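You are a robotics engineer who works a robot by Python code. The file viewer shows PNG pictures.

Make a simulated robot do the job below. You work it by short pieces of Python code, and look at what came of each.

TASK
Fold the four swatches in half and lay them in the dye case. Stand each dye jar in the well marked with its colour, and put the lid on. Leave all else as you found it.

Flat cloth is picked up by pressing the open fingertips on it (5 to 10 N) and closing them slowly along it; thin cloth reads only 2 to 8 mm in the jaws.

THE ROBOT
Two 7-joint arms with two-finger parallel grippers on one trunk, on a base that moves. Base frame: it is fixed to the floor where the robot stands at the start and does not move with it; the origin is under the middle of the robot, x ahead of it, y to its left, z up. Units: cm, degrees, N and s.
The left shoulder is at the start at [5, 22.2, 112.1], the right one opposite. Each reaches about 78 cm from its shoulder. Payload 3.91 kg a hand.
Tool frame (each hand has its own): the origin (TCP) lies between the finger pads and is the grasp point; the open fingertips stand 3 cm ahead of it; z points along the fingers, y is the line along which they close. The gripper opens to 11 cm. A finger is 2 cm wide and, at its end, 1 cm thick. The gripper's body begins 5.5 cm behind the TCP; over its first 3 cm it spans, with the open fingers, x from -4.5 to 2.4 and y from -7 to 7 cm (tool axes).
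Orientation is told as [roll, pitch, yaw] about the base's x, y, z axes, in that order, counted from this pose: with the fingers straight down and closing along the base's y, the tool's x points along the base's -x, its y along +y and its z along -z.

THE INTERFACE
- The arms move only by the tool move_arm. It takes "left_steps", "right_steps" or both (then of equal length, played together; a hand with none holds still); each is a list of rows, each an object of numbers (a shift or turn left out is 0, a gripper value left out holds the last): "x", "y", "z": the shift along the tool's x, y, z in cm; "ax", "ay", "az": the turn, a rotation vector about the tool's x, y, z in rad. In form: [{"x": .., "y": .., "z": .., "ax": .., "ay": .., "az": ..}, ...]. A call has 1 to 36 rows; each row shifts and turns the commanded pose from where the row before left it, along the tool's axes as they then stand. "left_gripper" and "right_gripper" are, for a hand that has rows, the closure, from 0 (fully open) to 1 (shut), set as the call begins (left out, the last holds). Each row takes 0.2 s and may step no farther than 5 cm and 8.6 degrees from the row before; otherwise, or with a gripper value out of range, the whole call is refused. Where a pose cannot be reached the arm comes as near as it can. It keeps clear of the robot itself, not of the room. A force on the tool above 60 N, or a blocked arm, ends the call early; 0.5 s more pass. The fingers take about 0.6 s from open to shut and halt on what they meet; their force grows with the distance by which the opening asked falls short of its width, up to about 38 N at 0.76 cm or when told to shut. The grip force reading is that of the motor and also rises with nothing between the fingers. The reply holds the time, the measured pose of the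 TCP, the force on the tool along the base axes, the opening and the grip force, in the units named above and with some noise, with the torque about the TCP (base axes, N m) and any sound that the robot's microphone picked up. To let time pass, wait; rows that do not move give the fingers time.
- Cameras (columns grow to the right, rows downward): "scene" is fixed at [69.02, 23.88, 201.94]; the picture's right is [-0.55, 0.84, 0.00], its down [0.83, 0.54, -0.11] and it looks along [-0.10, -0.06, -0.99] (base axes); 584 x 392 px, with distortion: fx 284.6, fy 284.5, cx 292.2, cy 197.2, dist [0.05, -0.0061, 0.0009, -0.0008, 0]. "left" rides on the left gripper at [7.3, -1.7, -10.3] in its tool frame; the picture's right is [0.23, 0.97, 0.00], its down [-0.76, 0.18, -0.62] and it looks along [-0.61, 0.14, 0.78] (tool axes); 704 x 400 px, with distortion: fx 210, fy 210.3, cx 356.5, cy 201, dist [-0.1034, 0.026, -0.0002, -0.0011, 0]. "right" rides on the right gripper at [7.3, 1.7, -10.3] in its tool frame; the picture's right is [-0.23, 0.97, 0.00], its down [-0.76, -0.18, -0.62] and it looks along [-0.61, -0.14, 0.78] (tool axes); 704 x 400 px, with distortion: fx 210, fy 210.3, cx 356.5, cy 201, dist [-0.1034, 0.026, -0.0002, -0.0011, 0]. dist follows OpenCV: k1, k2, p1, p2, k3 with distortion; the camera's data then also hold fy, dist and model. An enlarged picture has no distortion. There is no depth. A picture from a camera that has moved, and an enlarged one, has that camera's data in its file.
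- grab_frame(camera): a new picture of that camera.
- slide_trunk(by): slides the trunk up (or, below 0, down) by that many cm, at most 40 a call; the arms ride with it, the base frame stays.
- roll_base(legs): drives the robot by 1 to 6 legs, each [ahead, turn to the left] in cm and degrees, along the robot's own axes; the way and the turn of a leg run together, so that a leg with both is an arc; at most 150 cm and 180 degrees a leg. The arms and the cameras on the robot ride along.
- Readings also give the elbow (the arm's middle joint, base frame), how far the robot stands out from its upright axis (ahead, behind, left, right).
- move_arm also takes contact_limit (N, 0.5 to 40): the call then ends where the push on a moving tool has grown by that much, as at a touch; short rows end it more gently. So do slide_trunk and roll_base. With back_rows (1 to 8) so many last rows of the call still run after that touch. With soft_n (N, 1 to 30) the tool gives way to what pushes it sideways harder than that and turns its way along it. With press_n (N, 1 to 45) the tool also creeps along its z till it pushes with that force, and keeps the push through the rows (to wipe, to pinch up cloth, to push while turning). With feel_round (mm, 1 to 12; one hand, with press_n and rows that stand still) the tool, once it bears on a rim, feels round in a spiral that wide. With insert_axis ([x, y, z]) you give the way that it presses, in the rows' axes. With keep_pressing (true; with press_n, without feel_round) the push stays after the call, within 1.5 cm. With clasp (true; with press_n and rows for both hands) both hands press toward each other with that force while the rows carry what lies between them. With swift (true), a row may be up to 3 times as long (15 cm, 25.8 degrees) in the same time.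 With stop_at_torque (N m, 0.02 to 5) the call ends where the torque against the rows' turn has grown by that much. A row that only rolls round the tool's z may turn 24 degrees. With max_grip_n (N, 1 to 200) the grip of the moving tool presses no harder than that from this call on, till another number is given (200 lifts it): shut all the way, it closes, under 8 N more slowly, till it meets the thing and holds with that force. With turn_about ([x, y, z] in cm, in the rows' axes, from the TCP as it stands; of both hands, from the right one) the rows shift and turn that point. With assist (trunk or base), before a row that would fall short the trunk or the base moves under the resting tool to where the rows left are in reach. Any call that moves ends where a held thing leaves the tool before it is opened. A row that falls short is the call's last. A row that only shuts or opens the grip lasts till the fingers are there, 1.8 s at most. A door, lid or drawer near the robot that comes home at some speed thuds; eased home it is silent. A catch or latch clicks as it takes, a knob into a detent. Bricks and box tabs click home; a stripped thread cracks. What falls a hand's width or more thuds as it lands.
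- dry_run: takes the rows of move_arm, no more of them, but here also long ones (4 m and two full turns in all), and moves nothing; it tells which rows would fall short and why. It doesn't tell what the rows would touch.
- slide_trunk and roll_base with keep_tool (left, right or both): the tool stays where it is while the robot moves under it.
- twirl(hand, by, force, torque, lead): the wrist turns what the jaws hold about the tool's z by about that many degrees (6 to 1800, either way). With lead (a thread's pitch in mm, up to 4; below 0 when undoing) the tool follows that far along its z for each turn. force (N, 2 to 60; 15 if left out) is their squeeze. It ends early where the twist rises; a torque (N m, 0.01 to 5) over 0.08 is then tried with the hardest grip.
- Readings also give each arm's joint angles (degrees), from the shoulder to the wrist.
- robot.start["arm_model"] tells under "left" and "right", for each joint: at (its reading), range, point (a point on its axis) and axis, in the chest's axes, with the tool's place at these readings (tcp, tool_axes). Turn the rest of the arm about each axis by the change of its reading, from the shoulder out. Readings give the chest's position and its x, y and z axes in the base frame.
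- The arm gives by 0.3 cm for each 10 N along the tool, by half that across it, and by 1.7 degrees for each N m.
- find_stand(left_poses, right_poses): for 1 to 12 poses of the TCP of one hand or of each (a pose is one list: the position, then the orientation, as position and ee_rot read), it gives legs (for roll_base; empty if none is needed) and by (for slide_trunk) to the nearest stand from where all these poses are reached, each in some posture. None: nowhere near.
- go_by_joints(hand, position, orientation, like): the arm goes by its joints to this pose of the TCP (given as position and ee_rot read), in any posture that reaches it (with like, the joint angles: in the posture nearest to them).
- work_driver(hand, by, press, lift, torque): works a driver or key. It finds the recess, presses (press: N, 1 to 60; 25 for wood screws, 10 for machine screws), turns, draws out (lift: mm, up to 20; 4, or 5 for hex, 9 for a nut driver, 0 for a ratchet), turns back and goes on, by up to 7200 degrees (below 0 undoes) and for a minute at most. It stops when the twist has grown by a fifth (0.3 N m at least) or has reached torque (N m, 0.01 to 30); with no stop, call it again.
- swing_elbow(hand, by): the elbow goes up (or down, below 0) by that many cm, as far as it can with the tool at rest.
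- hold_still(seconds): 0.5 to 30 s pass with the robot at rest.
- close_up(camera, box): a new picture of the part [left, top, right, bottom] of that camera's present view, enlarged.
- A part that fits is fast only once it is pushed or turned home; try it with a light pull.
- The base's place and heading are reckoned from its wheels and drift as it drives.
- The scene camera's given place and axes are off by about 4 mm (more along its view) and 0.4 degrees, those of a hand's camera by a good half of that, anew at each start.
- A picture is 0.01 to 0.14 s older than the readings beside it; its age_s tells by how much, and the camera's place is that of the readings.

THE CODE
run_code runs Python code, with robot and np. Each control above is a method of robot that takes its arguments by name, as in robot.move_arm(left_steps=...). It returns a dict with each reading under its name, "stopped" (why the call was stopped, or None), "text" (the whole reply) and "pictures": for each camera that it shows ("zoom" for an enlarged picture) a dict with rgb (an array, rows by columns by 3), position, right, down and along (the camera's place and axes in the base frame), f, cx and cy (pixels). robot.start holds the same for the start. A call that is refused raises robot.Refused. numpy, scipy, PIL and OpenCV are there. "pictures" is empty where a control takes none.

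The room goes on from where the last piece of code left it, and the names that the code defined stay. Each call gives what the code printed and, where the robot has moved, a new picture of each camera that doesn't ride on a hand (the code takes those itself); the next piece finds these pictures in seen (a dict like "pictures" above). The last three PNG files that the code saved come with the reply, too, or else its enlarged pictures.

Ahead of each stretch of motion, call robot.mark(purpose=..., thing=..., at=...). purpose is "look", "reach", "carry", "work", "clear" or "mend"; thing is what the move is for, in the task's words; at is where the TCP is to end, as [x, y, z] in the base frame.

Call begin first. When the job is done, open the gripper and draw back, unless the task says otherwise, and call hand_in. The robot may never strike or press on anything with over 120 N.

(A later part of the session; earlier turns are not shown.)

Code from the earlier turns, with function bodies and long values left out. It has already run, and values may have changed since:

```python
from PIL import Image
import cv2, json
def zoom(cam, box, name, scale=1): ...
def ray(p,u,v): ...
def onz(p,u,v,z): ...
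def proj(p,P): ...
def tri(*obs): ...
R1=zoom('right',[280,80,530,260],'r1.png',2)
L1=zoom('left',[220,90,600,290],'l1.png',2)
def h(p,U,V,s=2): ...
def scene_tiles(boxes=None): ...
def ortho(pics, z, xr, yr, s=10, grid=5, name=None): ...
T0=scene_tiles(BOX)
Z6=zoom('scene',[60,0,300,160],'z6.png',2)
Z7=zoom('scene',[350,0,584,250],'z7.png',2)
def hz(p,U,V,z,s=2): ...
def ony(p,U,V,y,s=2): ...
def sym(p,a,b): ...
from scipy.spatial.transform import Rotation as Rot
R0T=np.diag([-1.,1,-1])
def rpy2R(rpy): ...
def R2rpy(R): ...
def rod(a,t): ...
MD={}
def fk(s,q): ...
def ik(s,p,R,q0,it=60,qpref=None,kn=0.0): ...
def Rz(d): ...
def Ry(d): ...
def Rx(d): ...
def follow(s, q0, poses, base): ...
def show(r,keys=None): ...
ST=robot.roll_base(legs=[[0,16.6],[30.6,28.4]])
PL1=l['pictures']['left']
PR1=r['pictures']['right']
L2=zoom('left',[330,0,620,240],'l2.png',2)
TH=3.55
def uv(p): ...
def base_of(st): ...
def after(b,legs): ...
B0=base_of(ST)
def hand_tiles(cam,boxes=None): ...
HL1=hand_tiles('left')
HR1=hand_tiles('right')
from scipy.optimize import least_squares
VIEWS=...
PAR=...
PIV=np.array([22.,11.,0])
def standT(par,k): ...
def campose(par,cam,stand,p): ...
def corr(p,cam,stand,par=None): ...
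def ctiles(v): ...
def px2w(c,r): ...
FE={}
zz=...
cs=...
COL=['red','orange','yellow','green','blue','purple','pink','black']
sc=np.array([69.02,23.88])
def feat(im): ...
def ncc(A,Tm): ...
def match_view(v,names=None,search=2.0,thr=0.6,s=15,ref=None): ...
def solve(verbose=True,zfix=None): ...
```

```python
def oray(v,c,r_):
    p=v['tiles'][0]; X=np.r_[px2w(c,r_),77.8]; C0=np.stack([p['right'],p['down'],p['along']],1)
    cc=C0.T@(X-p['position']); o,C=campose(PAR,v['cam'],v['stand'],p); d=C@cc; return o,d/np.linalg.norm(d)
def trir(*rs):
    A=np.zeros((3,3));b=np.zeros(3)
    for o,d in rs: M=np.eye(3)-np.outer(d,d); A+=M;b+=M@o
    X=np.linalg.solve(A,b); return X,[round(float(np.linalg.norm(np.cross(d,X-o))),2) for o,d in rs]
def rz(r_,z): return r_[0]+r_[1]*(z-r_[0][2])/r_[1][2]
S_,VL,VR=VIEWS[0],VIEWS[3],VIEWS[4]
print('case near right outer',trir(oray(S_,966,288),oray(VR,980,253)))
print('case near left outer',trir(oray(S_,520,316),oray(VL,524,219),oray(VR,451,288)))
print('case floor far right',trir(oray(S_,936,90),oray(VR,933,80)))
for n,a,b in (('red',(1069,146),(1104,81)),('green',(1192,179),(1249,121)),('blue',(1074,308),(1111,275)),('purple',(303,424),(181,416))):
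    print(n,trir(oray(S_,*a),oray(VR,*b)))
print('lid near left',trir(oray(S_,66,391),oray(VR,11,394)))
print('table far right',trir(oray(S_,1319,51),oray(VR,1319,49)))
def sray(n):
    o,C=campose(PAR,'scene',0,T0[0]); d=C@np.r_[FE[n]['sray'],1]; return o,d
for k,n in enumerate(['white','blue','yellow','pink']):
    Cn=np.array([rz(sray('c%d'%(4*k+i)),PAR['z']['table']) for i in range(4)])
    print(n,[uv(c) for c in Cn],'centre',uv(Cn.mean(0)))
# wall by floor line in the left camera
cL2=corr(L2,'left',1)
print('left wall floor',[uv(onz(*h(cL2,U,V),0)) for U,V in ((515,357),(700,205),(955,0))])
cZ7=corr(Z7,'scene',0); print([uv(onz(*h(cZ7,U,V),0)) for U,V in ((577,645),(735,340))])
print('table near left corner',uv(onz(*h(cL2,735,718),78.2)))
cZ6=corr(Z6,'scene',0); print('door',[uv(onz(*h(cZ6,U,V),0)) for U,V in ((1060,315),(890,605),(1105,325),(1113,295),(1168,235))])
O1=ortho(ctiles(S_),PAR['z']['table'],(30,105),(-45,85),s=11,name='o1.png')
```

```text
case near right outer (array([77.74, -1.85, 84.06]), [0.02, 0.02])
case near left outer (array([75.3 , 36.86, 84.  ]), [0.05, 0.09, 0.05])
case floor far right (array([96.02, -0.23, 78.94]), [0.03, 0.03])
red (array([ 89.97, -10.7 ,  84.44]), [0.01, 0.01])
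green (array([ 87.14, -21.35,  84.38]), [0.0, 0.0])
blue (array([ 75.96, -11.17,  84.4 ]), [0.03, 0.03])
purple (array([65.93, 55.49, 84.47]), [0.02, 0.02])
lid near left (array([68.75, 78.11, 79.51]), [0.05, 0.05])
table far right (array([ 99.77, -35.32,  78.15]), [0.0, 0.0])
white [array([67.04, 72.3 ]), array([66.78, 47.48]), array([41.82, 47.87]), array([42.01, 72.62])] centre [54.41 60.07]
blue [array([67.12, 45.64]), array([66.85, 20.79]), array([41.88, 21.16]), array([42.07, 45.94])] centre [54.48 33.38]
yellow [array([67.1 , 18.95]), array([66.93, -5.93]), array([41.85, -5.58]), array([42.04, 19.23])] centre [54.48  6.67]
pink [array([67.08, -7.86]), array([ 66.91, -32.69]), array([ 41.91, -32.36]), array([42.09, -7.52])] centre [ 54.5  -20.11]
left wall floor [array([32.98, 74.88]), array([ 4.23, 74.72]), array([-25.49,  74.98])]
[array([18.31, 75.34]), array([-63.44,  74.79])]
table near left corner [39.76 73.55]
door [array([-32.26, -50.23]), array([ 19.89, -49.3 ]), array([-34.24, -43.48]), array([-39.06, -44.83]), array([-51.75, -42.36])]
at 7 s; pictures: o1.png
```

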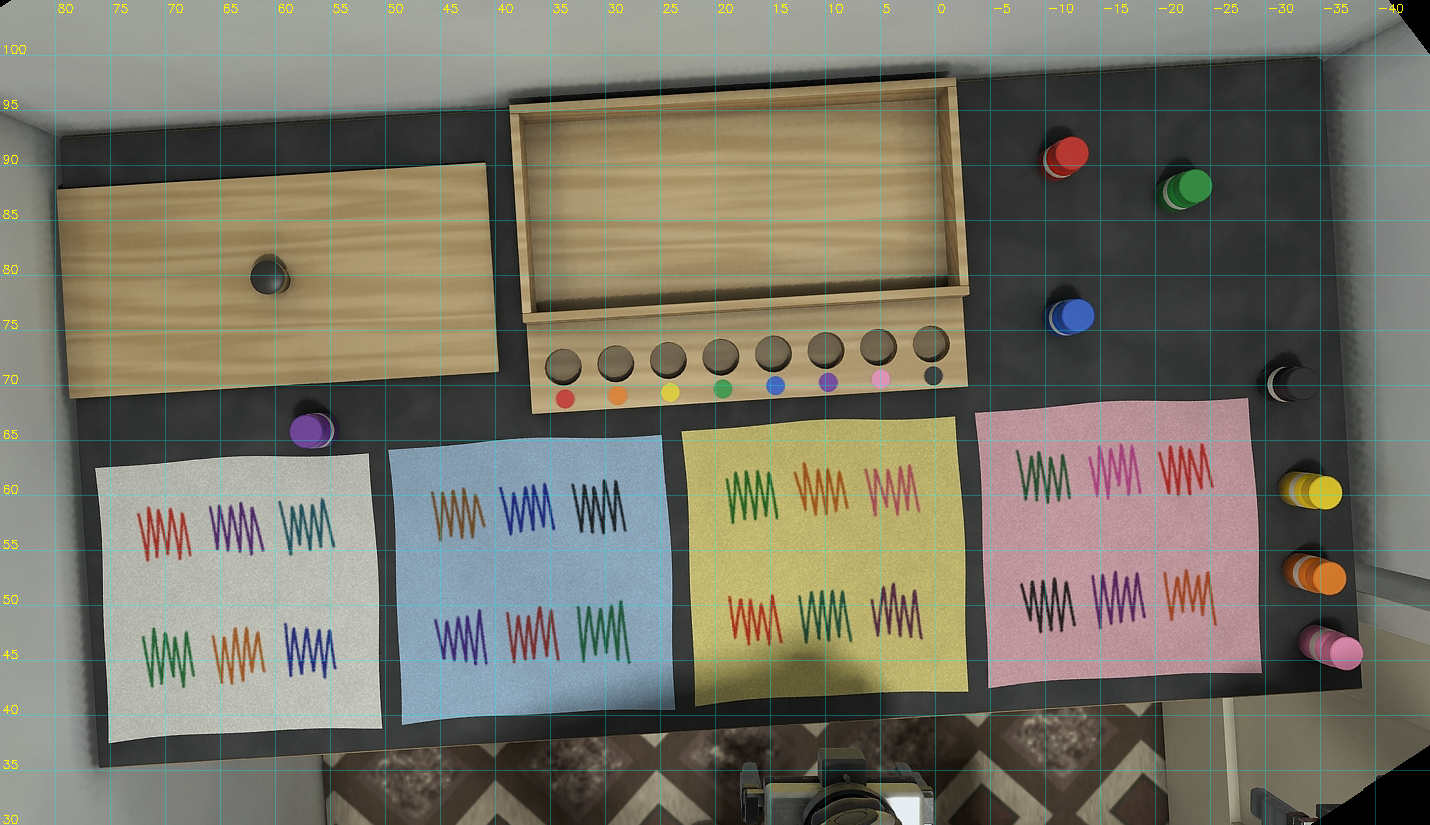

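```python
from scipy.interpolate import CubicSpline, PchipInterpolator
CUR=1
RT=Rz(TH)
def T2W(p,R=None):
    # table frame -> told frame at the present stand
    Rs,t=standT(PAR,CUR); q=Rs.T@(RT@np.array(p,float)-t)
    return q if R is None else (q,Rs.T@RT@R)
def W2T(p,R=None):
    Rs,t=standT(PAR,CUR); q=RT.T@(Rs@np.array(p,float)+t)
    return q if R is None else (q,RT.T@Rs@R)
def pose(st,s): return np.array(st[s+'_position'],float), rpy2R(st[s+'_ee_rot'])
def tpose(s,st=None): return W2T(*pose(st or ST,s))
def tip(s,st=None):
    p,R=tpose(s,st); return p+3*R[:,2]
def G_(lean=0,tilt=0,yaw=90): return Ry(-tilt)@Rx(lean)@Rz(yaw)@R0T   # lean>0: fingers point to +v; tilt>0: fingers point to +u
def attip(t,R): return (np.array(t,float)-3*R[:,2],R)
def torows(p0,R0_,poses):
    rows=[];p,R=p0,R0_
    for q,Rq in poses:
        d=R.T@(q-p); w=Rot.from_matrix(R.T@Rq).as_rotvec()
        rows.append(dict(zip(('x','y','z','ax','ay','az'),[round(float(a),5) for a in np.r_[d,w]]))); p,R=q,Rq
    return rows
def dense(start,wps,blend=4.0):
    # rounded polyline through waypoints, param t=0..len(wps)
    P=[start[0]]+[w[0] for w in wps]; Rs=[start[1]]+[w[1] for w in wps]; n=len(wps)
    ts=np.linspace(0,n,100*n+1)
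    pos=np.array([np.interp(ts,np.arange(n+1),np.array(P)[:,k]) for k in range(3)]).T
    rv=[np.zeros(3)]
    for i in range(1,n+1): rv.append(Rot.from_matrix(Rs[i]@Rs[0].T).as_rotvec())
    from scipy.spatial.transform import Slerp
    rot=Slerp(np.arange(n+1),Rot.from_matrix(np.array(Rs)))(ts)
    for i in range(1,n):
        b=blend[i-1] if hasattr(blend,'__len__') else blend
        l0=np.linalg.norm(P[i]-P[i-1]); l1=np.linalg.norm(P[i+1]-P[i])
        if min(l0,l1)<1e-3 or b<=0: continue
        f0=min(0.5,b/l0); f1=min(0.5,b/l1); A=P[i]+(P[i-1]-P[i])*f0; Bq=P[i]+(P[i+1]-P[i])*f1
        sel=(ts>=i-f0)&(ts<=i+f1); tt=ts[sel]; s=np.where(tt<i,0.5*(tt-(i-f0))/f0,0.5+0.5*(tt-i)/f1)[:,None]
        pos[sel]=(1-s)**2*A+2*s*(1-s)*P[i]+s*s*Bq
    return pos,rot
def plan(L=None,R=None,v=3.0,w=6.5,blend=4.0,n=None,st=None,starts=None,ease=(1,1)):
    D={}
    for s,wp in (('left',L),('right',R)):
        if wp: D[s]=dense((starts or {}).get(s) or tpose(s,st),wp,blend)
    cost=np.max([np.maximum(np.linalg.norm(np.diff(p,axis=0),axis=1)/v,np.degrees((r_[1:]*r_[:-1].inv()).magnitude())/w) for p,r_ in D.values()],axis=0)
    cum=np.r_[0,np.cumsum(cost+1e-9)]
    if n is None: n=max(2,int(np.ceil(cum[-1]+ease[0]+ease[1])))
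    sp=np.ones(n)
    if n>=5:
        if ease[0]: sp[:2]*=[0.3,0.7]
        if ease[1]: sp[-2:]*=[0.7,0.3]
    ss=np.cumsum(sp)/sp.sum()*cum[-1]; idx=np.interp(ss,cum,np.arange(len(cum)))
    out={};PS={}
    for s,(p,r_) in D.items():
        ps=[]
        for x in idx:
            i=min(int(x),len(p)-2); f=x-i
            ps.append((p[i]*(1-f)+p[i+1]*f,(Rot.from_rotvec(f*(r_[i+1]*r_[i].inv()).as_rotvec())*r_[i]).as_matrix()))
        out[s+'_steps']=torows(p[0],r_[0].as_matrix(),ps); PS[s]=ps
    plan.last=PS
    return out
def brief(r,sides=('left','right')):
    print('t',r['time_s'],'stopped:',r['stopped'])
    for s in sides:
        p,R=tpose(s,r); print(s,'tcp',p,'tip',p+3*R[:,2],'z',R[:,2],'y',R[:,1],'F',r[s+'_force'],'w',r[s+'_grip_width'],'gf',r[s+'_gripper_force'],'\n    q',r[s+'_joint angles'],'elbow',W2T(r[s+'_elbow']))
    known=('time_s','left_','right_','trunk travel','robot x','stands out','chest ')
    for l in r['text'].split('\n'):
        if not l.startswith(known): print('  >',l)
def mv(rows,quiet=False,**kw):
    global ST
    ST=robot.move_arm(**rows,**kw)
    if not quiet: brief(ST,[s for s in('left','right') if s+'_steps' in rows])
    return ST
def mark(pur,thing,pT): robot.mark(purpose=pur,thing=thing,at=[round(float(a),1) for a in T2W(pT)])
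def iks(s,pT,RT_,base=None,N=60):
    b=base if base is not None else base_of(ST)
    p,R=T2W(pT,RT_); Rb=Rz(b[2]); tb=np.array([b[0],b[1],b[3]]); pl=Rb.T@(p-tb); Rl=Rb.T@R
    rng=np.random.default_rng(0); rg=MD[s]['rg']; out=[]
    for k in range(N):
        q,e=ik(s,pl,Rl,rg[:,0]+(rg[:,1]-rg[:,0])*rng.uniform(0.1,0.9,7))
        if e<0.05: out.append((np.min(np.minimum(q-rg[:,0],rg[:,1]-q)),q,W2T(Rb@fk(s,q)[2][3]+tb)))
    return sorted(out,key=lambda a:-a[0])
# midline of each swatch
def orthoT(pics,z,ur,vr,s=10,grid=5,name=None):
    ps=[]
    for p in pics:
        q=dict(p)
        for k in('position','right','down','along'): q[k]=RT.T@np.array(p[k])
        ps.append(q)
    return ortho(ps,z,ur,vr,s=s,grid=grid,name=name)
OT=orthoT(ctiles(S_),PAR['z']['table'],(40.5,67.9),(-35,75),s=20,grid=0)
MID={}
for n,vc in (('white',60.07),('blue',33.38),('yellow',6.67),('pink',-20.11)):
    o=[]
    for dv in (-11,-8.5,-4,0,4,8.5,11):
        col=OT[:,int((75-vc-dv)*20)-2:int((75-vc-dv)*20)+3].astype(float).mean((1,2)); ii=np.where(col>85)[0]
        o.append(((67.9-ii[0]/20+67.9-ii[-1]/20)/2,(ii[-1]-ii[0])/20))
    print(n,np.array(o).T)
GW=G_(lean=15)
for s,v in (('left',68.3),('right',51.3)):
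    for o in iks(s,*attip((54.6,v,78.6),GW))[:6]: print(s,round(o[0]),o[1],o[2])
```

```text
white [[54.4  55.   54.73 54.83 54.83 54.73 54.65]
 [24.9  25.8  24.85 25.05 24.85 24.75 24.9 ]]
blue [[54.48 54.55 54.75 54.85 54.83 54.73 54.65]
 [24.85 24.7  24.9  25.1  24.85 24.75 24.9 ]]
yellow [[54.45 54.53 54.78 54.9  54.9  54.8  54.73]
 [24.9  24.75 24.85 25.   24.8  24.7  24.85]]
pink [[54.5  54.58 54.8  54.88 54.85 54.78 54.7 ]
 [24.9  24.75 24.9  25.15 24.9  24.75 24.9 ]]
left 43 [  81.44   29.1  -100.19   55.74   76.26  -72.31   86.13] [ 27.5   56.58 107.76]
left 41 [  84.22   28.53 -106.37   55.75   80.88  -69.77   86.68] [ 27.84  56.55 108.84]
left 40 [  78.56   29.4   -93.89   55.73 -108.37   74.84  -94.63] [ 27.21  56.52 106.65]
left 39 [  77.65   29.44  -91.92   55.73 -109.81   75.61  -94.91] [ 27.14  56.49 106.31]
left 39 [  85.08   28.27 -108.32   55.71   82.37  -68.97   86.78] [ 27.97  56.51 109.17]
left 36 [ 73.7   29.29 -83.33  55.71  63.91 -78.87  83.66] [ 26.88  56.24 104.79]
right 11 [ 72.93 -11.86 -88.24  50.04  71.51 -68.5    8.61] [ 56.7   17.08 103.75]
right 11 [ 74.98 -11.89 -92.2   50.    75.64 -66.52   9.23] [ 56.89  17.23 104.6 ]
right 11 [ 78.2  -12.19 -98.46  49.99  82.23 -63.31   9.92] [ 57.06  17.5  105.97]
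right 11 [ 68.76 -12.27 -80.15  50.05  63.19 -72.41   6.9 ] [ 56.09  16.85 102.05]
right 10 [  81.31  -12.79 -104.56   50.03   88.8   -60.12   10.23] [ 57.06  17.82 107.3 ]
right 10 [ 64.42 -13.36 -71.54  50.    54.35 -76.26   4.44] [ 55.12  16.75 100.37]
at 7 s; pictures: none, as the robot has not moved
```

```python
def jpath(s,q0,q1,n=10):
    b=base_of(ST); Rb=Rz(b[2]); tb=np.array([b[0],b[1],b[3]])
    for k in range(n+1):
        q=np.array(q0)+(np.array(q1)-np.array(q0))*k/n; x,R,P,A=fk(s,q); p,RR=W2T(Rb@x+tb,Rb@R)
        print(k,'tip',p+3*RR[:,2],'z',RR[:,2],'elbow',W2T(Rb@P[3]+tb))
for tp in ((54.68,42,92),(60,25,96)):
    o=iks('right',*attip(tp,GW),N=40)
    for a in o[:3]: print(round(a[0]),a[1],a[2])
    jpath('right',ST['right_joint angles'],o[0][1])
```

```text
30 [ 108.7     6.57 -110.52   88.91  103.48  -59.2    24.03] [ 63.07   9.8  121.  ]
29 [ 82.09   8.66 -78.34  88.91  75.76 -86.5   23.83] [ 64.51   9.6  108.43]
24 [ 118.77    1.47 -123.12   88.9   118.05  -48.33   18.93] [ 60.19  10.76 125.5 ]
0 tip [68.69  9.8  97.66] z [ 0.    0.01 -1.  ] elbow [ 59.1  -14.48 132.24]
1 tip [73.37  5.16 99.17] z [ 0.04  0.18 -0.98] elbow [ 57.25 -21.93 129.01]
2 tip [75.65  2.46 97.97] z [ 0.04  0.36 -0.93] elbow [ 56.26 -27.02 123.39]
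3 tip [76.25  3.39 95.09] z [-0.01  0.52 -0.85] elbow [ 56.69 -29.04 116.62]
4 tip [75.44  8.24 92.25] z [-0.09  0.65 -0.76] elbow [ 58.64 -27.82 110.2 ]
5 tip [73.04 15.89 90.79] z [-0.21  0.71 -0.67] elbow [ 61.68 -23.68 105.54]
6 tip [68.88 24.4  90.96] z [-0.34  0.69 -0.64] elbow [ 65.   -17.37 103.62]
7 tip [63.42 31.86 91.91] z [-0.42  0.61 -0.67] elbow [ 67.59  -9.9  104.79]
8 tip [58.02 37.17 92.47] z [-0.42  0.48 -0.77] elbow [ 68.49  -2.33 108.74]
9 tip [54.59 40.3  92.2 ] z [-0.28  0.36 -0.89] elbow [ 67.05   4.44 114.56]
10 tip [54.68 42.   92.  ] z [ 0.    0.26 -0.97] elbow [ 63.07   9.8  121.  ]
24 [ 113.89   42.81 -106.69  119.77   99.97  -67.41   20.15] [ 67.35  -8.36 120.96]
16 [ 134.54   33.74 -131.1   119.76  113.98  -49.16   13.64] [ 63.48  -6.77 129.13]
15 [  72.14   38.57  -58.71  119.77   81.54 -100.     20.57] [ 68.13  -5.84 105.64]
0 tip [68.69  9.8  97.66] z [ 0.    0.01 -1.  ] elbow [ 59.1  -14.48 132.24]
1 tip [71.79  4.95 99.37] z [ 0.05  0.11 -0.99] elbow [ 56.67 -20.91 130.53]
2 tip [72.89  1.88 99.15] z [ 0.05  0.23 -0.97] elbow [ 54.97 -25.91 126.82]
3 tip [72.76  1.48 97.64] z [ 0.03  0.36 -0.93] elbow [ 54.5  -28.98 121.92]
4 tip [71.83  3.82 95.91] z [-0.03  0.47 -0.88] elbow [ 55.44 -29.89 116.8 ]
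5 tip [70.15  8.2  94.81] z [-0.1   0.55 -0.83] elbow [ 57.65 -28.73 112.5 ]
6 tip [67.72 13.47 94.64] z [-0.18  0.58 -0.79] elbow [ 60.69 -25.81 109.87]
7 tip [64.73 18.42 95.1 ] z [-0.24  0.55 -0.8 ] elbow [ 63.89 -21.69 109.46]
8 tip [61.79 22.19 95.61] z [-0.25  0.48 -0.84] elbow [ 66.5 -17.  111.4]
9 tip [59.89 24.38 95.83] z [-0.17  0.37 -0.91] elbow [ 67.84 -12.38 115.43]
10 tip [60. 25. 96.] z [ 0.    0.26 -0.97] elbow [ 67.35  -8.36 120.96]
at 7 s; pictures: none, as the robot has not moved
```

```python
def clo(w): return float(np.clip(1-w/11.0,0,1))
mark('reach','white swatch',attip((54.68,68.3,78.6),GW)[0])
rows=plan(L=[attip((54.68,64.5,91),GW)],v=3.5)
print(robot.dry_run(**rows)['text'])
mv(rows,left_gripper=clo(4.6))
pT,Rt=attip((54.68,42,92),GW); p,R=T2W(pT,Rt)
mark('reach','white swatch',attip((54.68,51.3,78.6),GW)[0])
ST=robot.go_by_joints(hand='right',position=[float(a) for a in p],orientation=[float(a) for a in R2rpy(R)],like=[100,8,-100,89,94,-68,24])
brief(ST)
def handpics(save=True):
    out={}
    for s in('left','right'):
        out[s]=robot.grab_frame(camera=s)['pictures'][s]
        if save: Image.fromarray(out[s]['rgb']).resize((1408,800),Image.LANCZOS).save(s[0]+'.png')
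    return out
HP=handpics()
```

```text
every row is in reach
t 9.9 stopped: None
left tcp [54.64 63.74 93.96] tip [54.64 64.51 91.06] z [ 0.    0.26 -0.97] y [-1.  0. -0.] F [-0.8, -1.0, -0.2] w 4.59 gf 0.1 
    q [86.7, 33.4, -83.9, 70.9, -108.9, 93.4, -89.1] elbow [ 25.78  57.74 110.9 ]
  > left joints allow a turn about the tool's z of: [80.0, -280.0]
  > stops so far: 1
Traceback (most recent call last):
  File "code20", line 9, in <module>
    ST=robot.go_by_joints(hand='right',position=[float(a) for a in p],orientation=[float(a) for a in R2rpy(R)],like=[100,8,-100,89,94,-68,24])
Refused: it found no way there; nothing moved
at 10 s; pictures: scene
```

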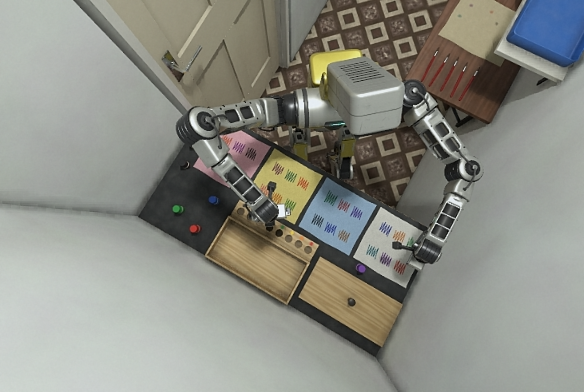

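```python
for tp in ((54.68,42,92),(58,32,95),(60,25,96)):
    rows=plan(R=[attip(tp,GW)],v=3.5)
    print(tp,len(rows['right_steps']),robot.dry_run(**rows)['text'])
```

```text
(54.68, 42, 92) 12 right hand would fall short: row 7, 8, 9, 10, 11, 12 (row 7: joint 1, 2 at its end (1 is at the shoulder); short by 2.0 cm and 3.0 degrees; another posture of the arm reaches the last pose; with assist the robot looks for a place from which the rows are in reach)
(58, 32, 95) 11 right hand would fall short: row 9, 10, 11 (row 9: joint 1, 2 at its end (1 is at the shoulder); short by 0.9 cm and 2.0 degrees; another posture of the arm reaches the last pose; with assist the robot looks for a place from which the rows are in reach)
(60, 25, 96) 11 every row is in reach
at 10 s; pictures: scene
```

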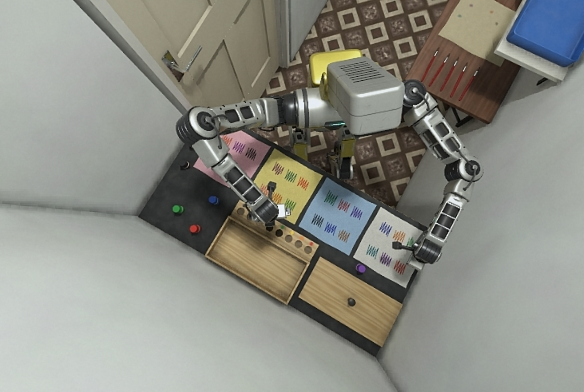

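```python
done=False
for tp in ((54.68,41,94),(56,36,95),(58,32,96),(60,25,96)):
    o=iks('right',*attip(tp,GW),N=40)
    o=[a for a in o if a[1][1]<90 and a[1][5]<0 and 60<a[1][0]<125]
    for a in o[:3]:
        pT,Rt=attip(tp,GW); p,R=T2W(pT,Rt)
        try:
            ST=robot.go_by_joints(hand='right',position=[float(x) for x in p],orientation=[float(x) for x in R2rpy(R)],like=[float(x) for x in a[1]])
            print('ok',tp,a[1]); done=True; break
        except robot.Refused as e: print(tp,a[1],e)
    if done: break
brief(ST)
def handpics(save=True):
    out={}
    for s in('left','right'):
        out[s]=robot.grab_frame(camera=s)['pictures'][s]
        if save: Image.fromarray(out[s]['rgb']).resize((1408,800),Image.LANCZOS).save(s[0]+'.png')
    return out
HP=handpics()
```

```text
(54.68, 41, 94) [ 107.19    9.85 -104.58   91.39  100.55  -64.84   25.16] it found no way there; nothing moved
(54.68, 41, 94) [ 84.38  10.26 -77.47  91.39  78.24 -88.02  24.91] it found no way there; nothing moved
(54.68, 41, 94) [ 77.11   8.08 -68.74  91.39  70.85 -95.47  22.85] it found no way there; nothing moved
(56, 36, 95) [ 117.66   16.99 -113.92  102.45  107.47  -57.15   24.09] it found no way there; nothing moved
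(56, 36, 95) [ 91.26  20.93 -83.65 102.45  85.78 -83.03  27.25] it found no way there; nothing moved
(56, 36, 95) [  71.19   14.68  -60.45  102.47   69.3  -103.26   22.8 ] it found no way there; nothing moved
(58, 32, 96) [ 116.5    26.91 -110.61  108.79  104.39  -61.71   22.66] it found no way there; nothing moved
(58, 32, 96) [105.67  29.36 -98.09 108.79  96.62 -71.7   24.67] it found no way there; nothing moved
(58, 32, 96) [ 76.58  25.33 -64.52 108.8   77.88 -98.57  23.38] it found no way there; nothing moved
ok (60, 25, 96) [ 113.88   42.82 -106.69  119.76   99.97  -67.42   20.13]
t 14.7 stopped: None
left tcp [54.64 63.73 93.92] tip [54.64 64.5  91.02] z [ 0.    0.26 -0.97] y [-1.  0. -0.] F [-0.5, -1.3, -1.2] w 4.59 gf 0.1 
    q [86.7, 33.4, -83.9, 71.0, -109.0, 93.4, -89.1] elbow [ 25.78  57.74 110.8 ]
right tcp [59.96 24.2  98.93] tip [59.97 24.98 96.03] z [ 0.    0.26 -0.97] y [-1.  0.  0.] F [0.8, -1.0, -0.3] w 11.01 gf 0.0 
    q [110.2, 43.6, -102.4, 119.9, 98.1, -70.2, 21.0] elbow [ 67.76  -8.5  119.6 ]
  > stops so far: 1
at 15 s; pictures: scene, l.png, r.png
```

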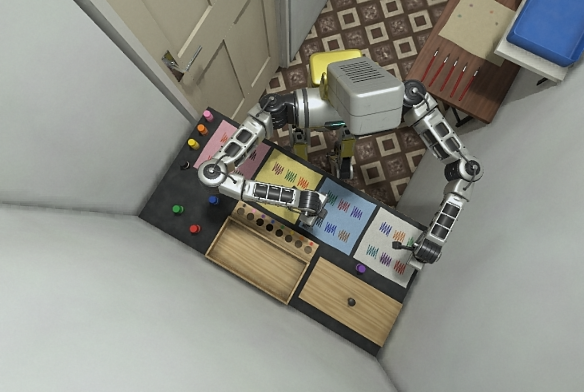

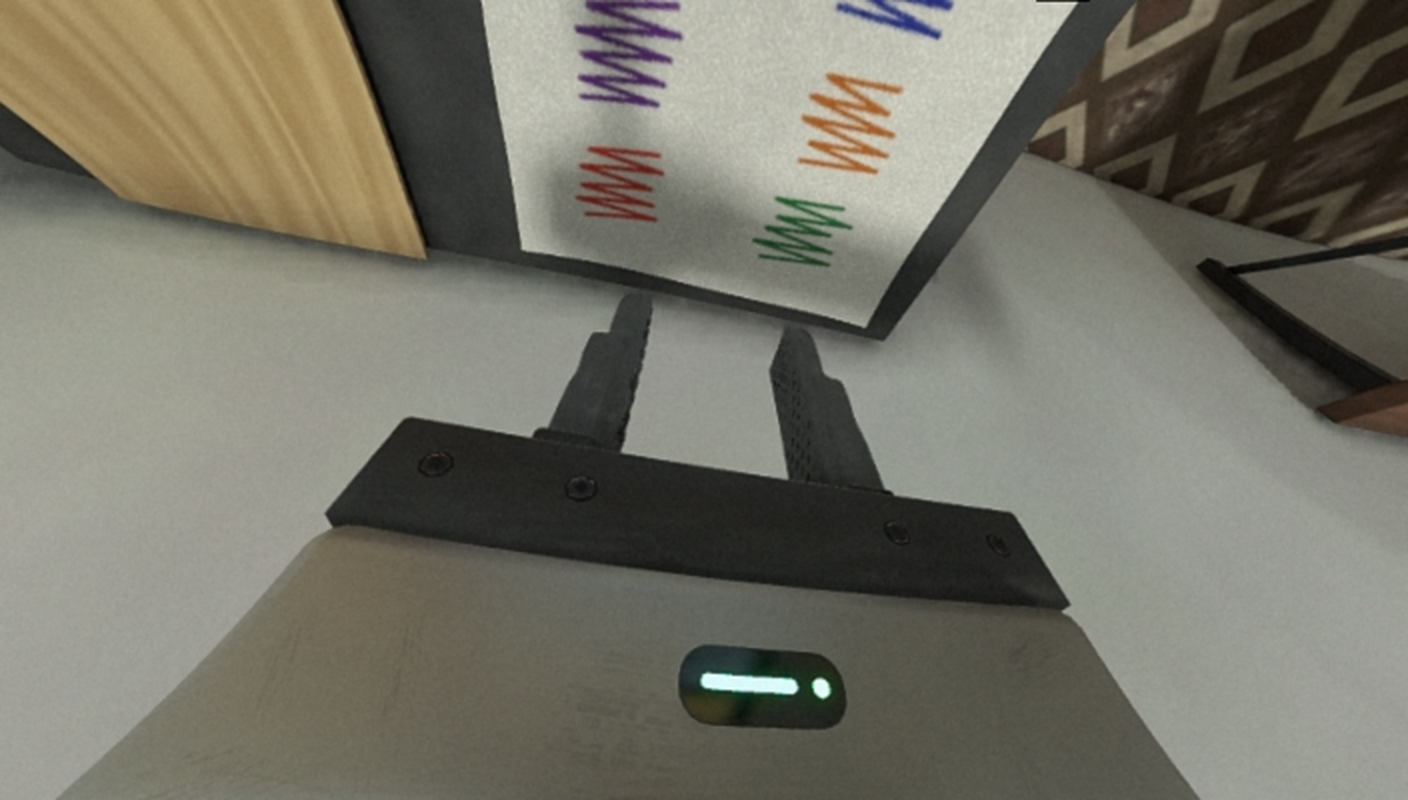

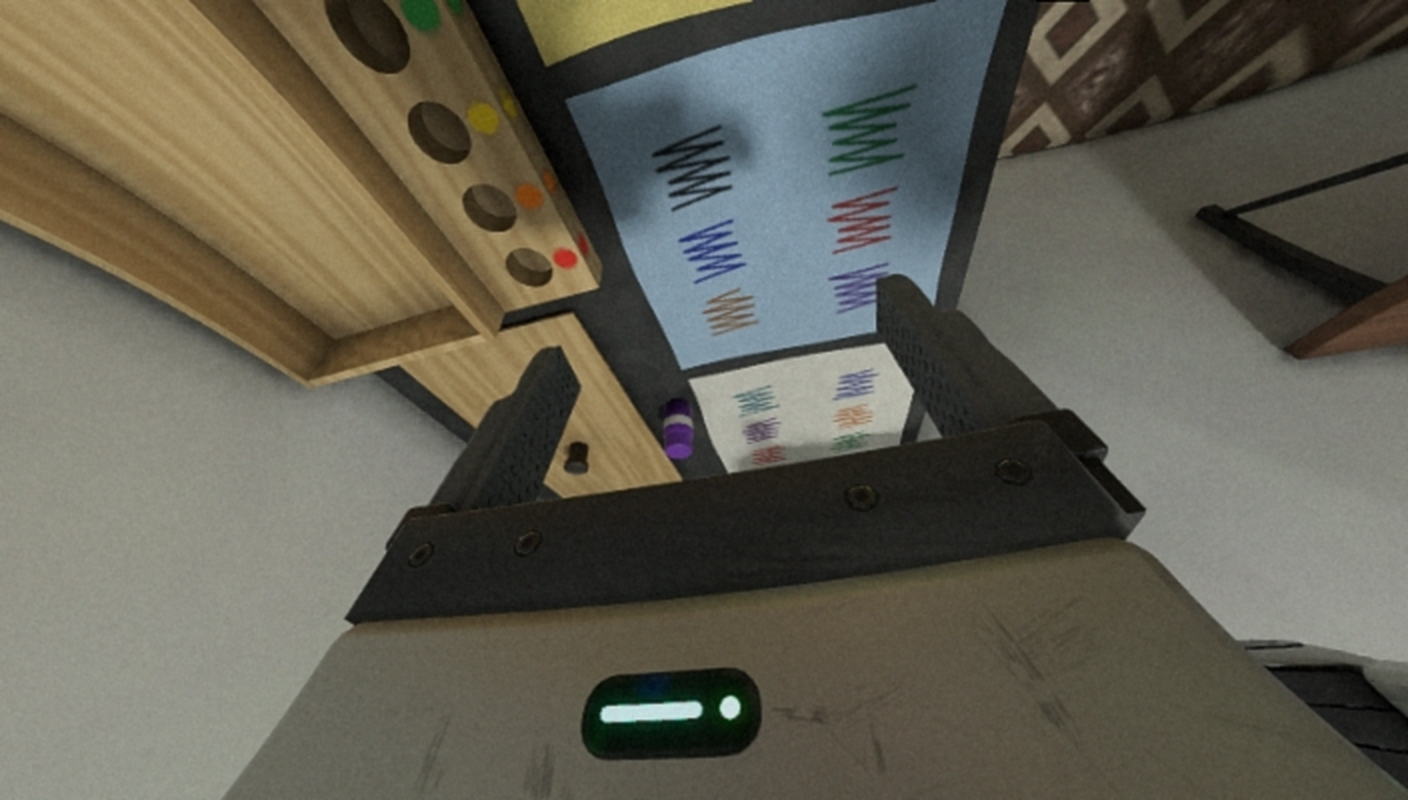

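```python
def addview(cam,names=None,search=0.7,thr=0.7,boxes=None):
    v=dict(cam=cam,stand=CUR,tiles=hand_tiles(cam,boxes)); v['obs']=match_view(v,names=names,search=search,thr=thr); VIEWS.append(v)
    print(cam,len(v['obs']),'mean shift',np.mean([o[2] for o in v['obs'].values()],0) if v['obs'] else None)
    return v
addview('left'); addview('right'); solve()
rows=plan(L=[attip((54.68,66.5,85),GW),attip((54.68,68.3,79.5),GW)],R=[attip((54.68,46,86),GW),attip((54.68,51.3,79.5),GW)],v=3.2,blend=5)
print(len(rows['left_steps']),robot.dry_run(**rows)['text'])
```

```text
left 5 mean shift [-0.    0.11]
right 19 mean shift [ 0.02 -0.14]
[('left', 0, 18, 0.032, 0.078), ('right', 0, 8, 0.032, 0.053), ('left', 1, 18, 0.026, 0.047), ('right', 1, 24, 0.041, 0.094), ('left', 1, 5, 0.034, 0.047), ('right', 1, 19, 0.057, 0.095)]
{'scene': array([ 0.31, -0.24, -0.76,  0.18, -0.07, -0.12]), 'left': array([-0.02,  0.09, -0.11,  0.09, -0.09, -0.09]), 'right': array([ 0.03, -0.05,  0.26,  0.05, -0.19, -0.29]), 'stand': {0: array([0., 0., 0.]), 1: array([-0.29, -0.29, -0.27])}, 'z': {'table': np.float64(78.24728751253294), 'rack': np.float64(80.97676834571234)}}
sd {'scene': array([0.27, 0.31, 0.19, 0.14, 0.11, 0.07]), 'left': array([0.07, 0.12, 0.12, 0.12, 0.07, 0.06]), 'right': array([0.07, 0.13, 0.11, 0.09, 0.07, 0.06]), 'stand': {0: array([0., 0., 0.]), 1: array([0.05, 0.07, 0.06])}, 'z': {'table': np.float64(0.16246725159086037), 'rack': np.float64(0.16764920526516727)}}
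13 every row is in reach
at 15 s; pictures: scene, 128_zoom.png, 129_zoom.png, 130_zoom.png
```

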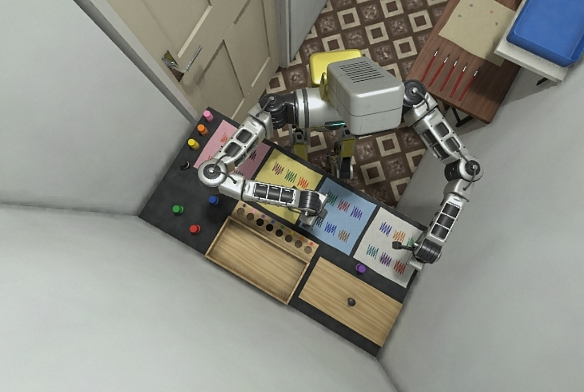

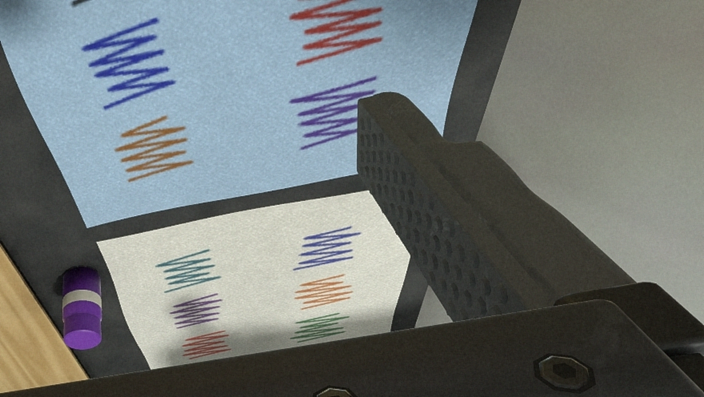

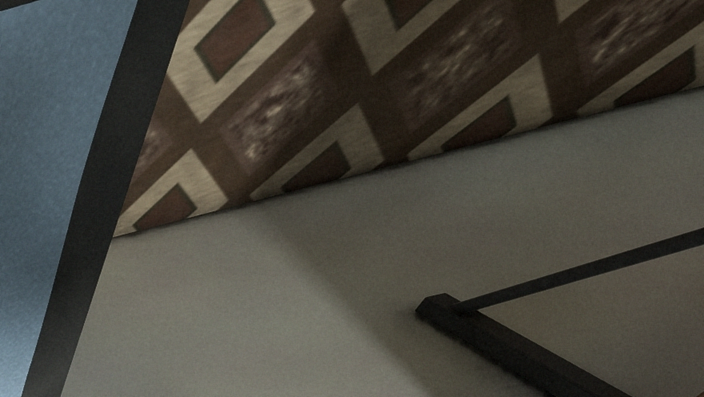

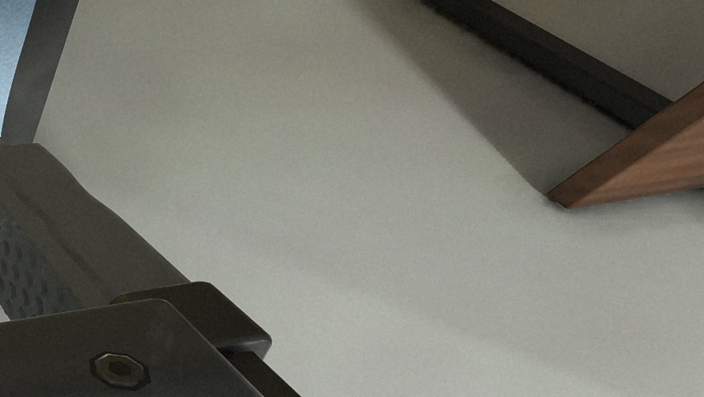

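```python
def swatch(n):
    k=['white','blue','yellow','pink'].index(n)
    c=np.mean([uv(rz(sray('c%d'%(4*k+i)),PAR['z']['table'])) for i in range(4)],0)
    return c+np.array([0.22,0])
cw=swatch('white'); print(cw)
UW=cw[0]
rows=plan(L=[attip((UW,66.5,85),GW),attip((UW,68.4,79.2),GW)],R=[attip((UW,46,86),GW),attip((UW,51.6,79.2),GW)],v=3.0,blend=5)
mv(rows,right_gripper=clo(4.6))
still=lambda n,sides=('left','right'):{s+'_steps':[{'x':0}]*n for s in sides}
mark('work','white swatch',attip((UW,68.4,78.5),GW)[0])
mv(still(5),press_n=7,keep_pressing=True)
HP=handpics()
```

```text
[54.6  60.28]
t 17.8 stopped: None
left tcp [54.68 67.64 82.1 ] tip [54.66 68.43 79.21] z [-0.01  0.26 -0.96] y [-1.   -0.    0.01] F [-1.1, -0.6, -1.0] w 4.59 gf 0.0 
    q [76.2, 29.3, -87.3, 55.9, -113.2, 78.4, -95.4] elbow [ 27.08  56.43 105.7 ]
right tcp [54.44 50.75 82.03] tip [54.44 51.53 79.13] z [-0.    0.26 -0.97] y [-1. -0.  0.] F [1.3, -0.7, -0.3] w 4.59 gf 0.0 
    q [82.9, -13.1, -106.0, 50.2, 91.3, -59.6, 10.2] elbow [ 56.99  18.05 107.9 ]
  > left joints allow a turn about the tool's z of: [70.0, -280.0]
  > right joints allow a turn about the tool's z of: [160.0, -180.0]
  > stops so far: 1
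t 18.9 stopped: None
left tcp [54.61 67.93 81.25] tip [54.6  68.72 78.36] z [-0.    0.26 -0.96] y [-1. -0.  0.] F [-0.2, -2.4, 6.4] w 4.59 gf 0.2 
    q [75.3, 28.9, -87.3, 54.1, -113.3, 76.8, -96.4] elbow [ 27.17  56.32 105.3 ]
right tcp [54.53 50.94 81.39] tip [54.53 51.73 78.49] z [ 0.    0.26 -0.97] y [-1. -0. -0.] F [1.9, -3.2, 5.8] w 4.59 gf 0.1 
    q [81.7, -14.1, -106.1, 47.9, 90.9, -59.3, 9.2] elbow [ 56.5   18.29 107.4 ]
  > left joints allow a turn about the tool's z of: [70.0, -280.0]
  > right joints allow a turn about the tool's z of: [160.0, -180.0]
  > stops so far: 1
at 19 s; pictures: scene, l.png, r.png
```

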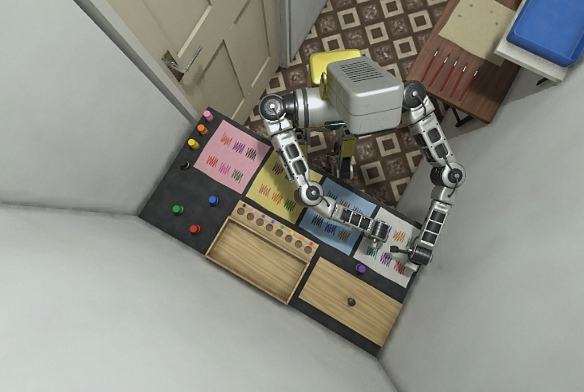

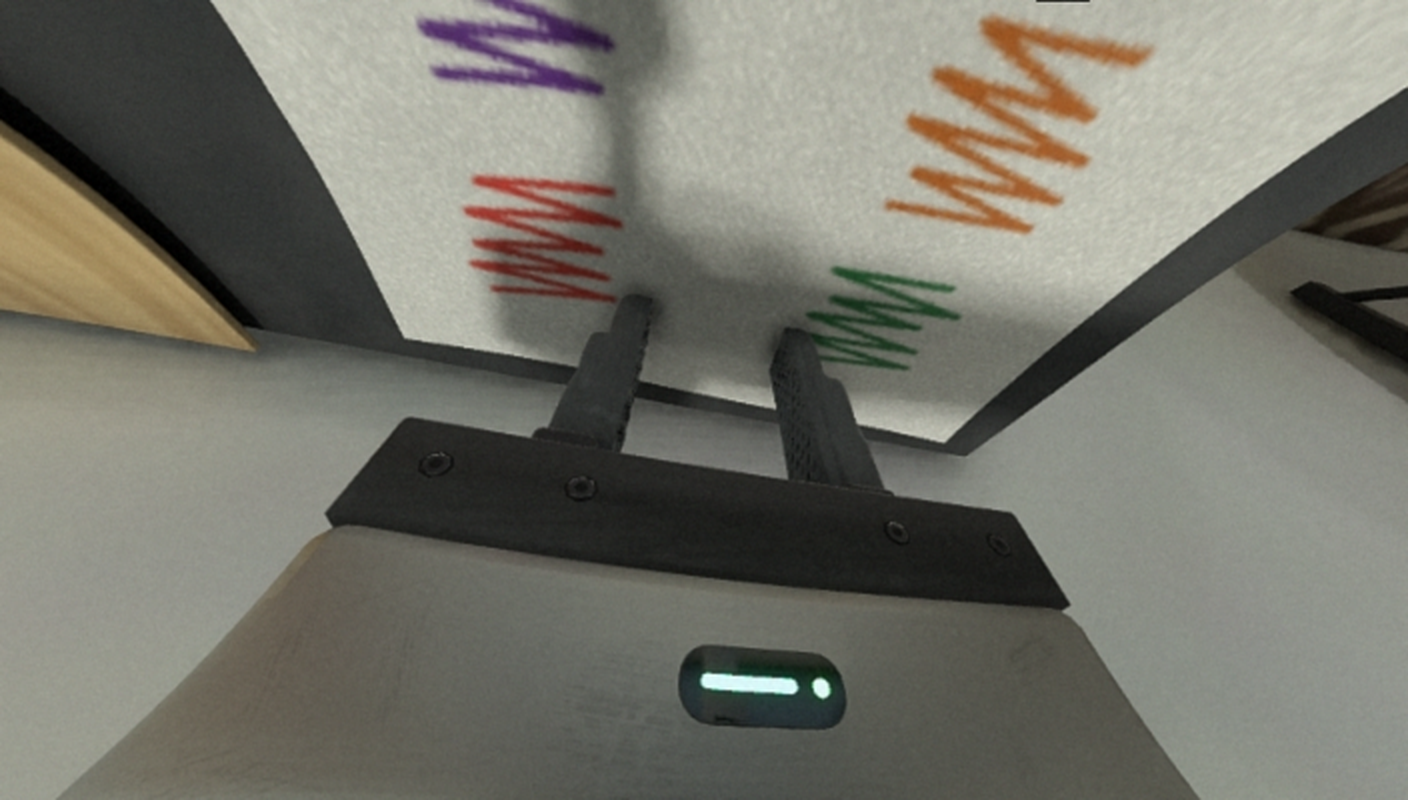

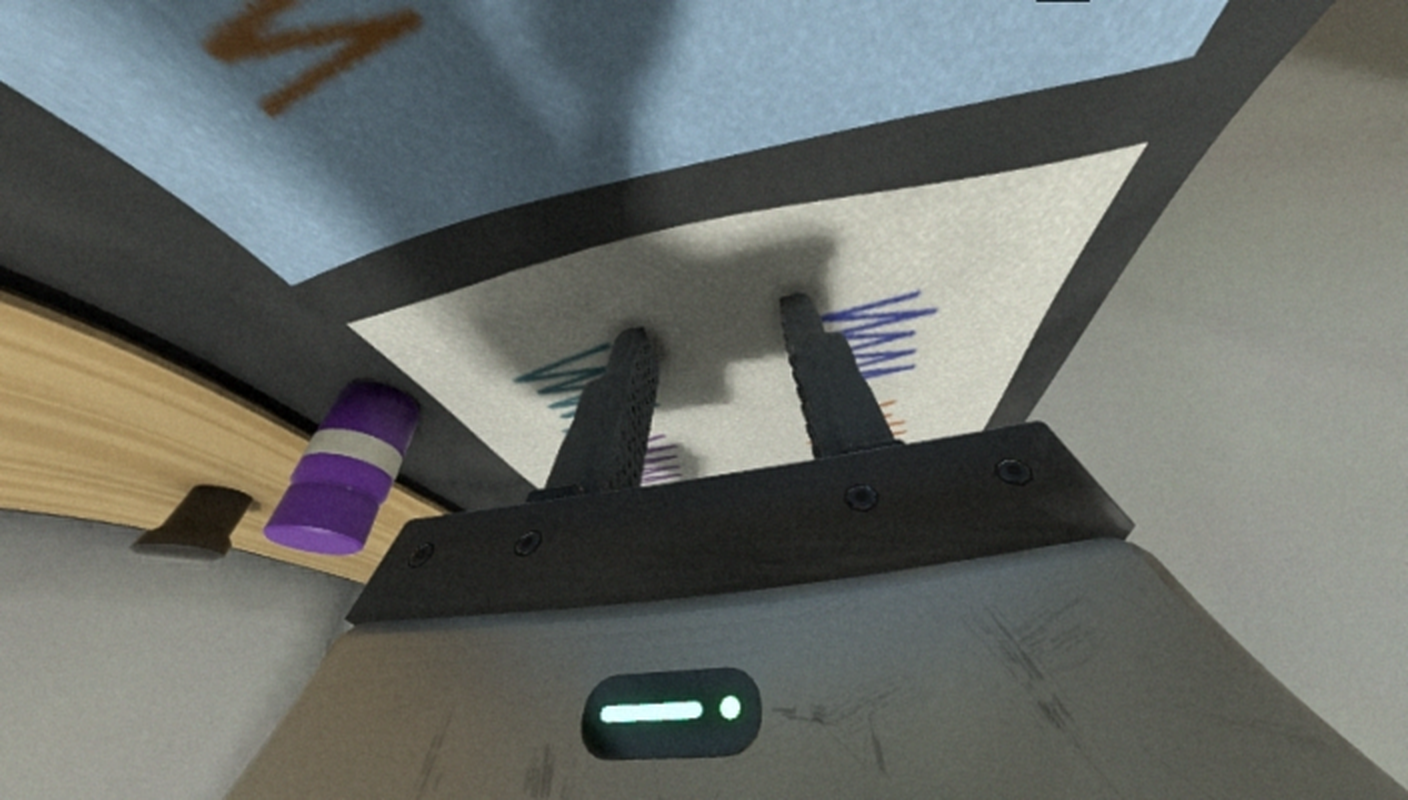

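```python
mv(still(10),press_n=7,left_gripper=1,right_gripper=1,max_grip_n=7.5)
HP=handpics()
```

```text
t 24.3 stopped: None
left tcp [54.72 67.94 81.25] tip [54.71 68.72 78.35] z [-0.    0.26 -0.97] y [-1.   -0.01 -0.  ] F [-0.8, -0.7, 6.9] w 0.21 gf 8.3 
    q [75.4, 28.5, -87.3, 53.6, -113.1, 76.9, -96.4] elbow [ 27.37  56.21 105.29]
right tcp [54.7  51.04 81.39] tip [54.72 51.83 78.5 ] z [ 0.01  0.26 -0.96] y [-1.   -0.   -0.01] F [3.8, -1.1, 7.3] w 0.21 gf 8.6 
    q [81.5, -14.2, -105.7, 47.6, 90.2, -59.5, 8.8] elbow [ 56.51  18.39 107.3 ]
  > left joints allow a turn about the tool's z of: [70.0, -280.0]
  > right joints allow a turn about the tool's z of: [160.0, -180.0]
  > stops so far: 1
at 24 s; pictures: scene, l.png, r.png
```

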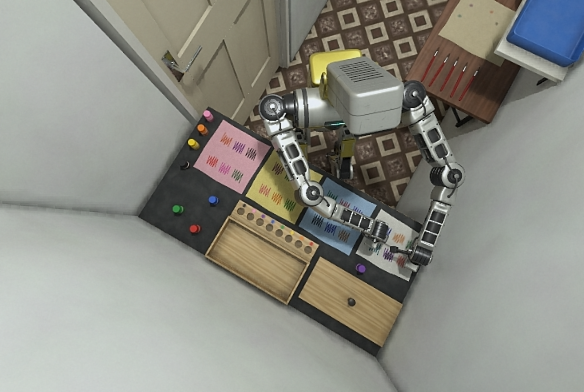

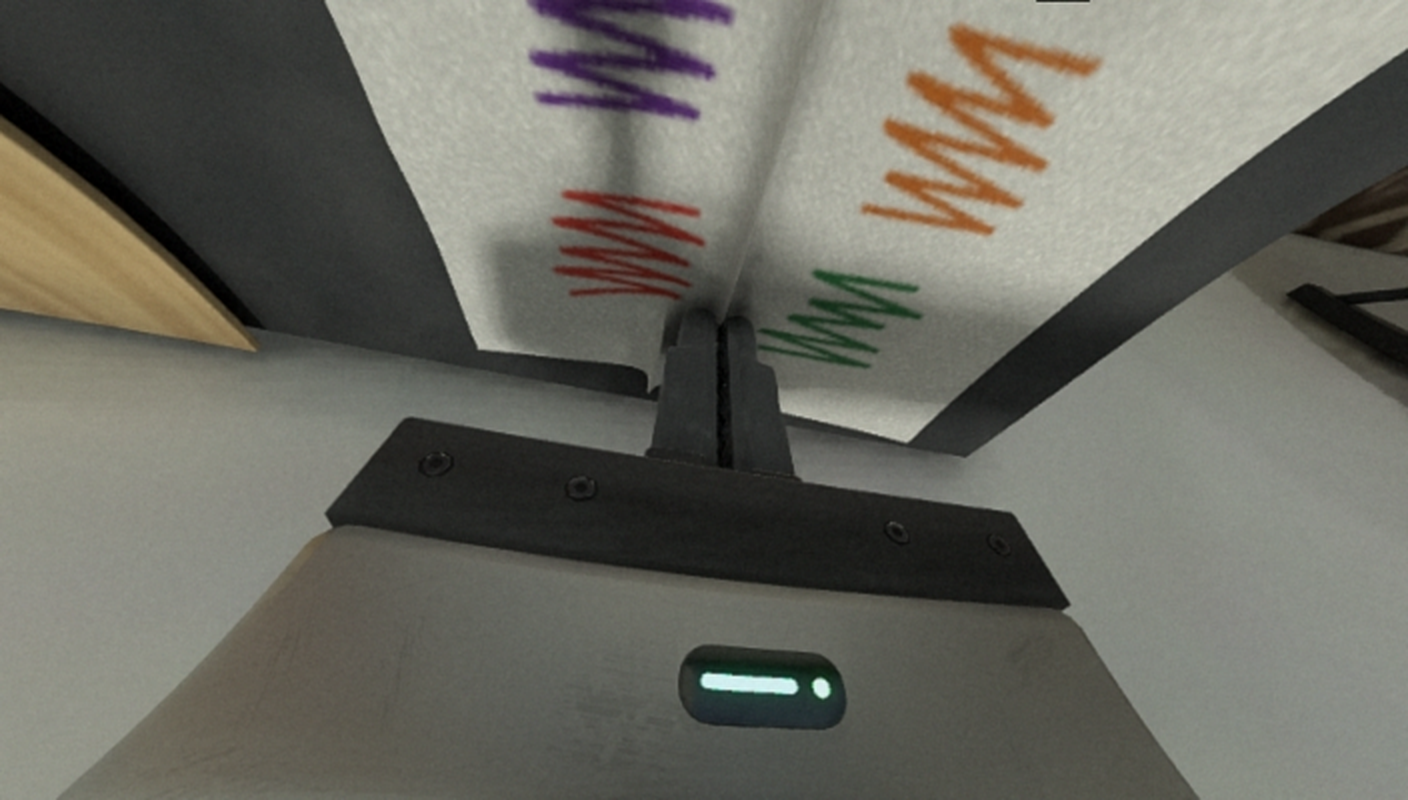

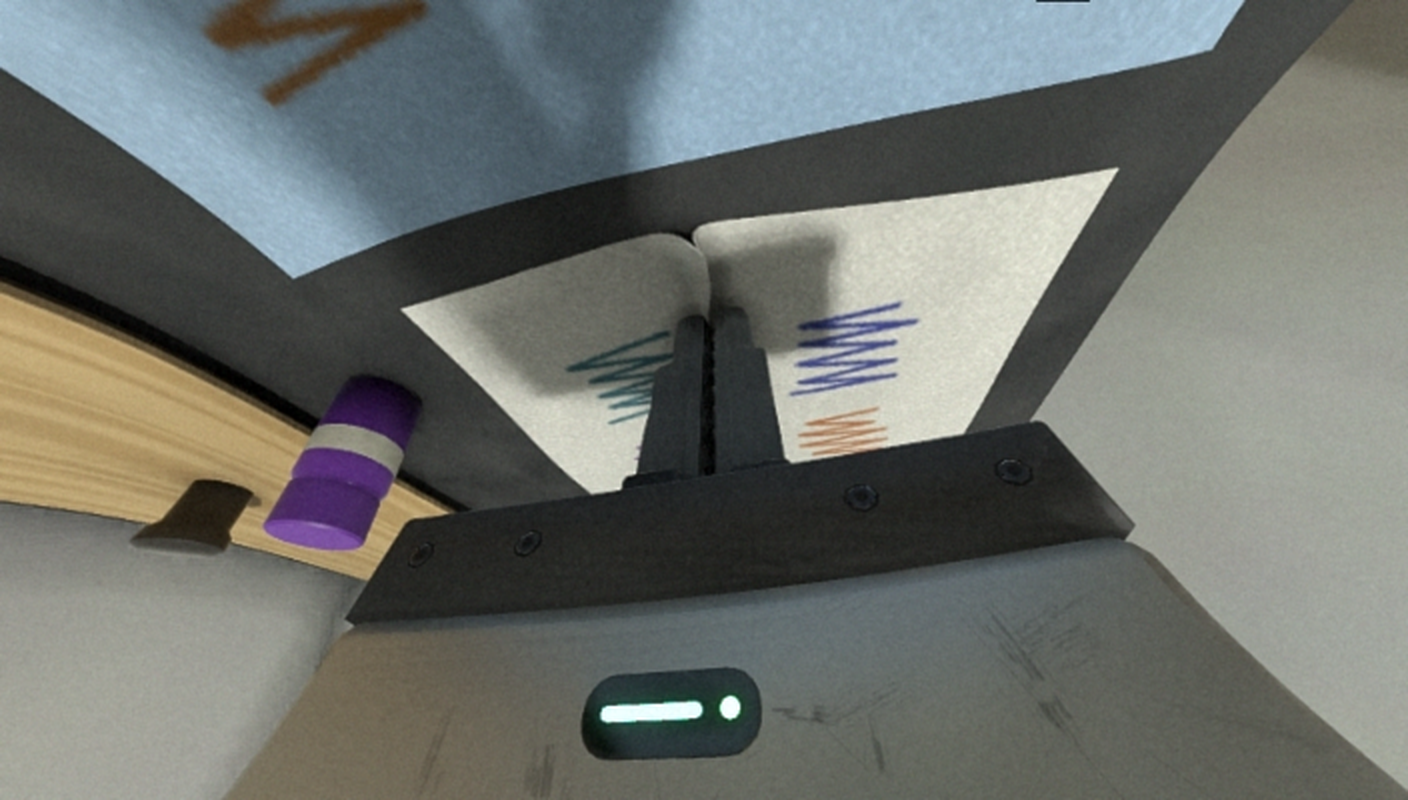

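```python
cL=corr(HP['left'],'left',CUR); cR=corr(HP['right'],'right',CUR)
print('left end corners',uv(onz(*h(cL,478,349),78.25)),uv(onz(*h(cL,908,442),78.25)))
print('right end corners',uv(onz(*h(cR,402,309),78.25)),uv(onz(*h(cR,1119,168),78.25)))
SP=16.9
def pair(u,vc,z,G,sp=None,yaw=0):
    sp=sp or SP; d=Rz(yaw)@np.array([0,sp/2,0]); c=np.array([u,vc,z]); Gy=Rz(yaw)@G
    return attip(c+d,Gy),attip(c-d,Gy)
def plan2(ps,**k): return plan(L=[p[0] for p in ps],R=[p[1] for p in ps],**k)
mark('work','white swatch',pair(54.7,58,97,GW)[0][0])
rows=plan2([pair(54.65,60.27,90,GW),pair(54.65,57,97,GW)],v=1.6,blend=4)
print(len(rows['left_steps']),robot.dry_run(**rows)['text'])
mv(rows,max_grip_n=15)
HP=handpics()
Zs=zoom('scene',[330,190,440,290],'s.png',2)
```

```text
left end corners [64.04 72.45] [43.83 73.35]
right end corners [64.71 48.04] [42.38 48.56]
15 every row is in reach
t 27.7 stopped: None
left tcp [54.63 64.77 99.5 ] tip [54.61 65.55 96.6 ] z [-0.    0.26 -0.97] y [-1.    0.    0.01] F [-0.7, -1.0, -1.7] w 0.18 gf 14.9 
    q [92.6, 32.3, -82.8, 67.1, -106.4, 98.6, -93.1] elbow [ 26.25  57.59 113.5 ]
right tcp [54.61 47.85 99.57] tip [54.59 48.61 96.67] z [-0.01  0.26 -0.97] y [-1.   -0.    0.01] F [1.3, 0.0, -0.2] w 0.18 gf 14.5 
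    q [101.2, -3.7, -94.6, 66.4, 98.8, -75.3, 15.4] elbow [ 60.38  14.72 117.7 ]
  > left joints allow a turn about the tool's z of: [80.0, -270.0]
  > right joints allow a turn about the tool's z of: [160.0, -180.0]
  > stops so far: 1
at 28 s; pictures: scene, l.png, r.png, s.png
```

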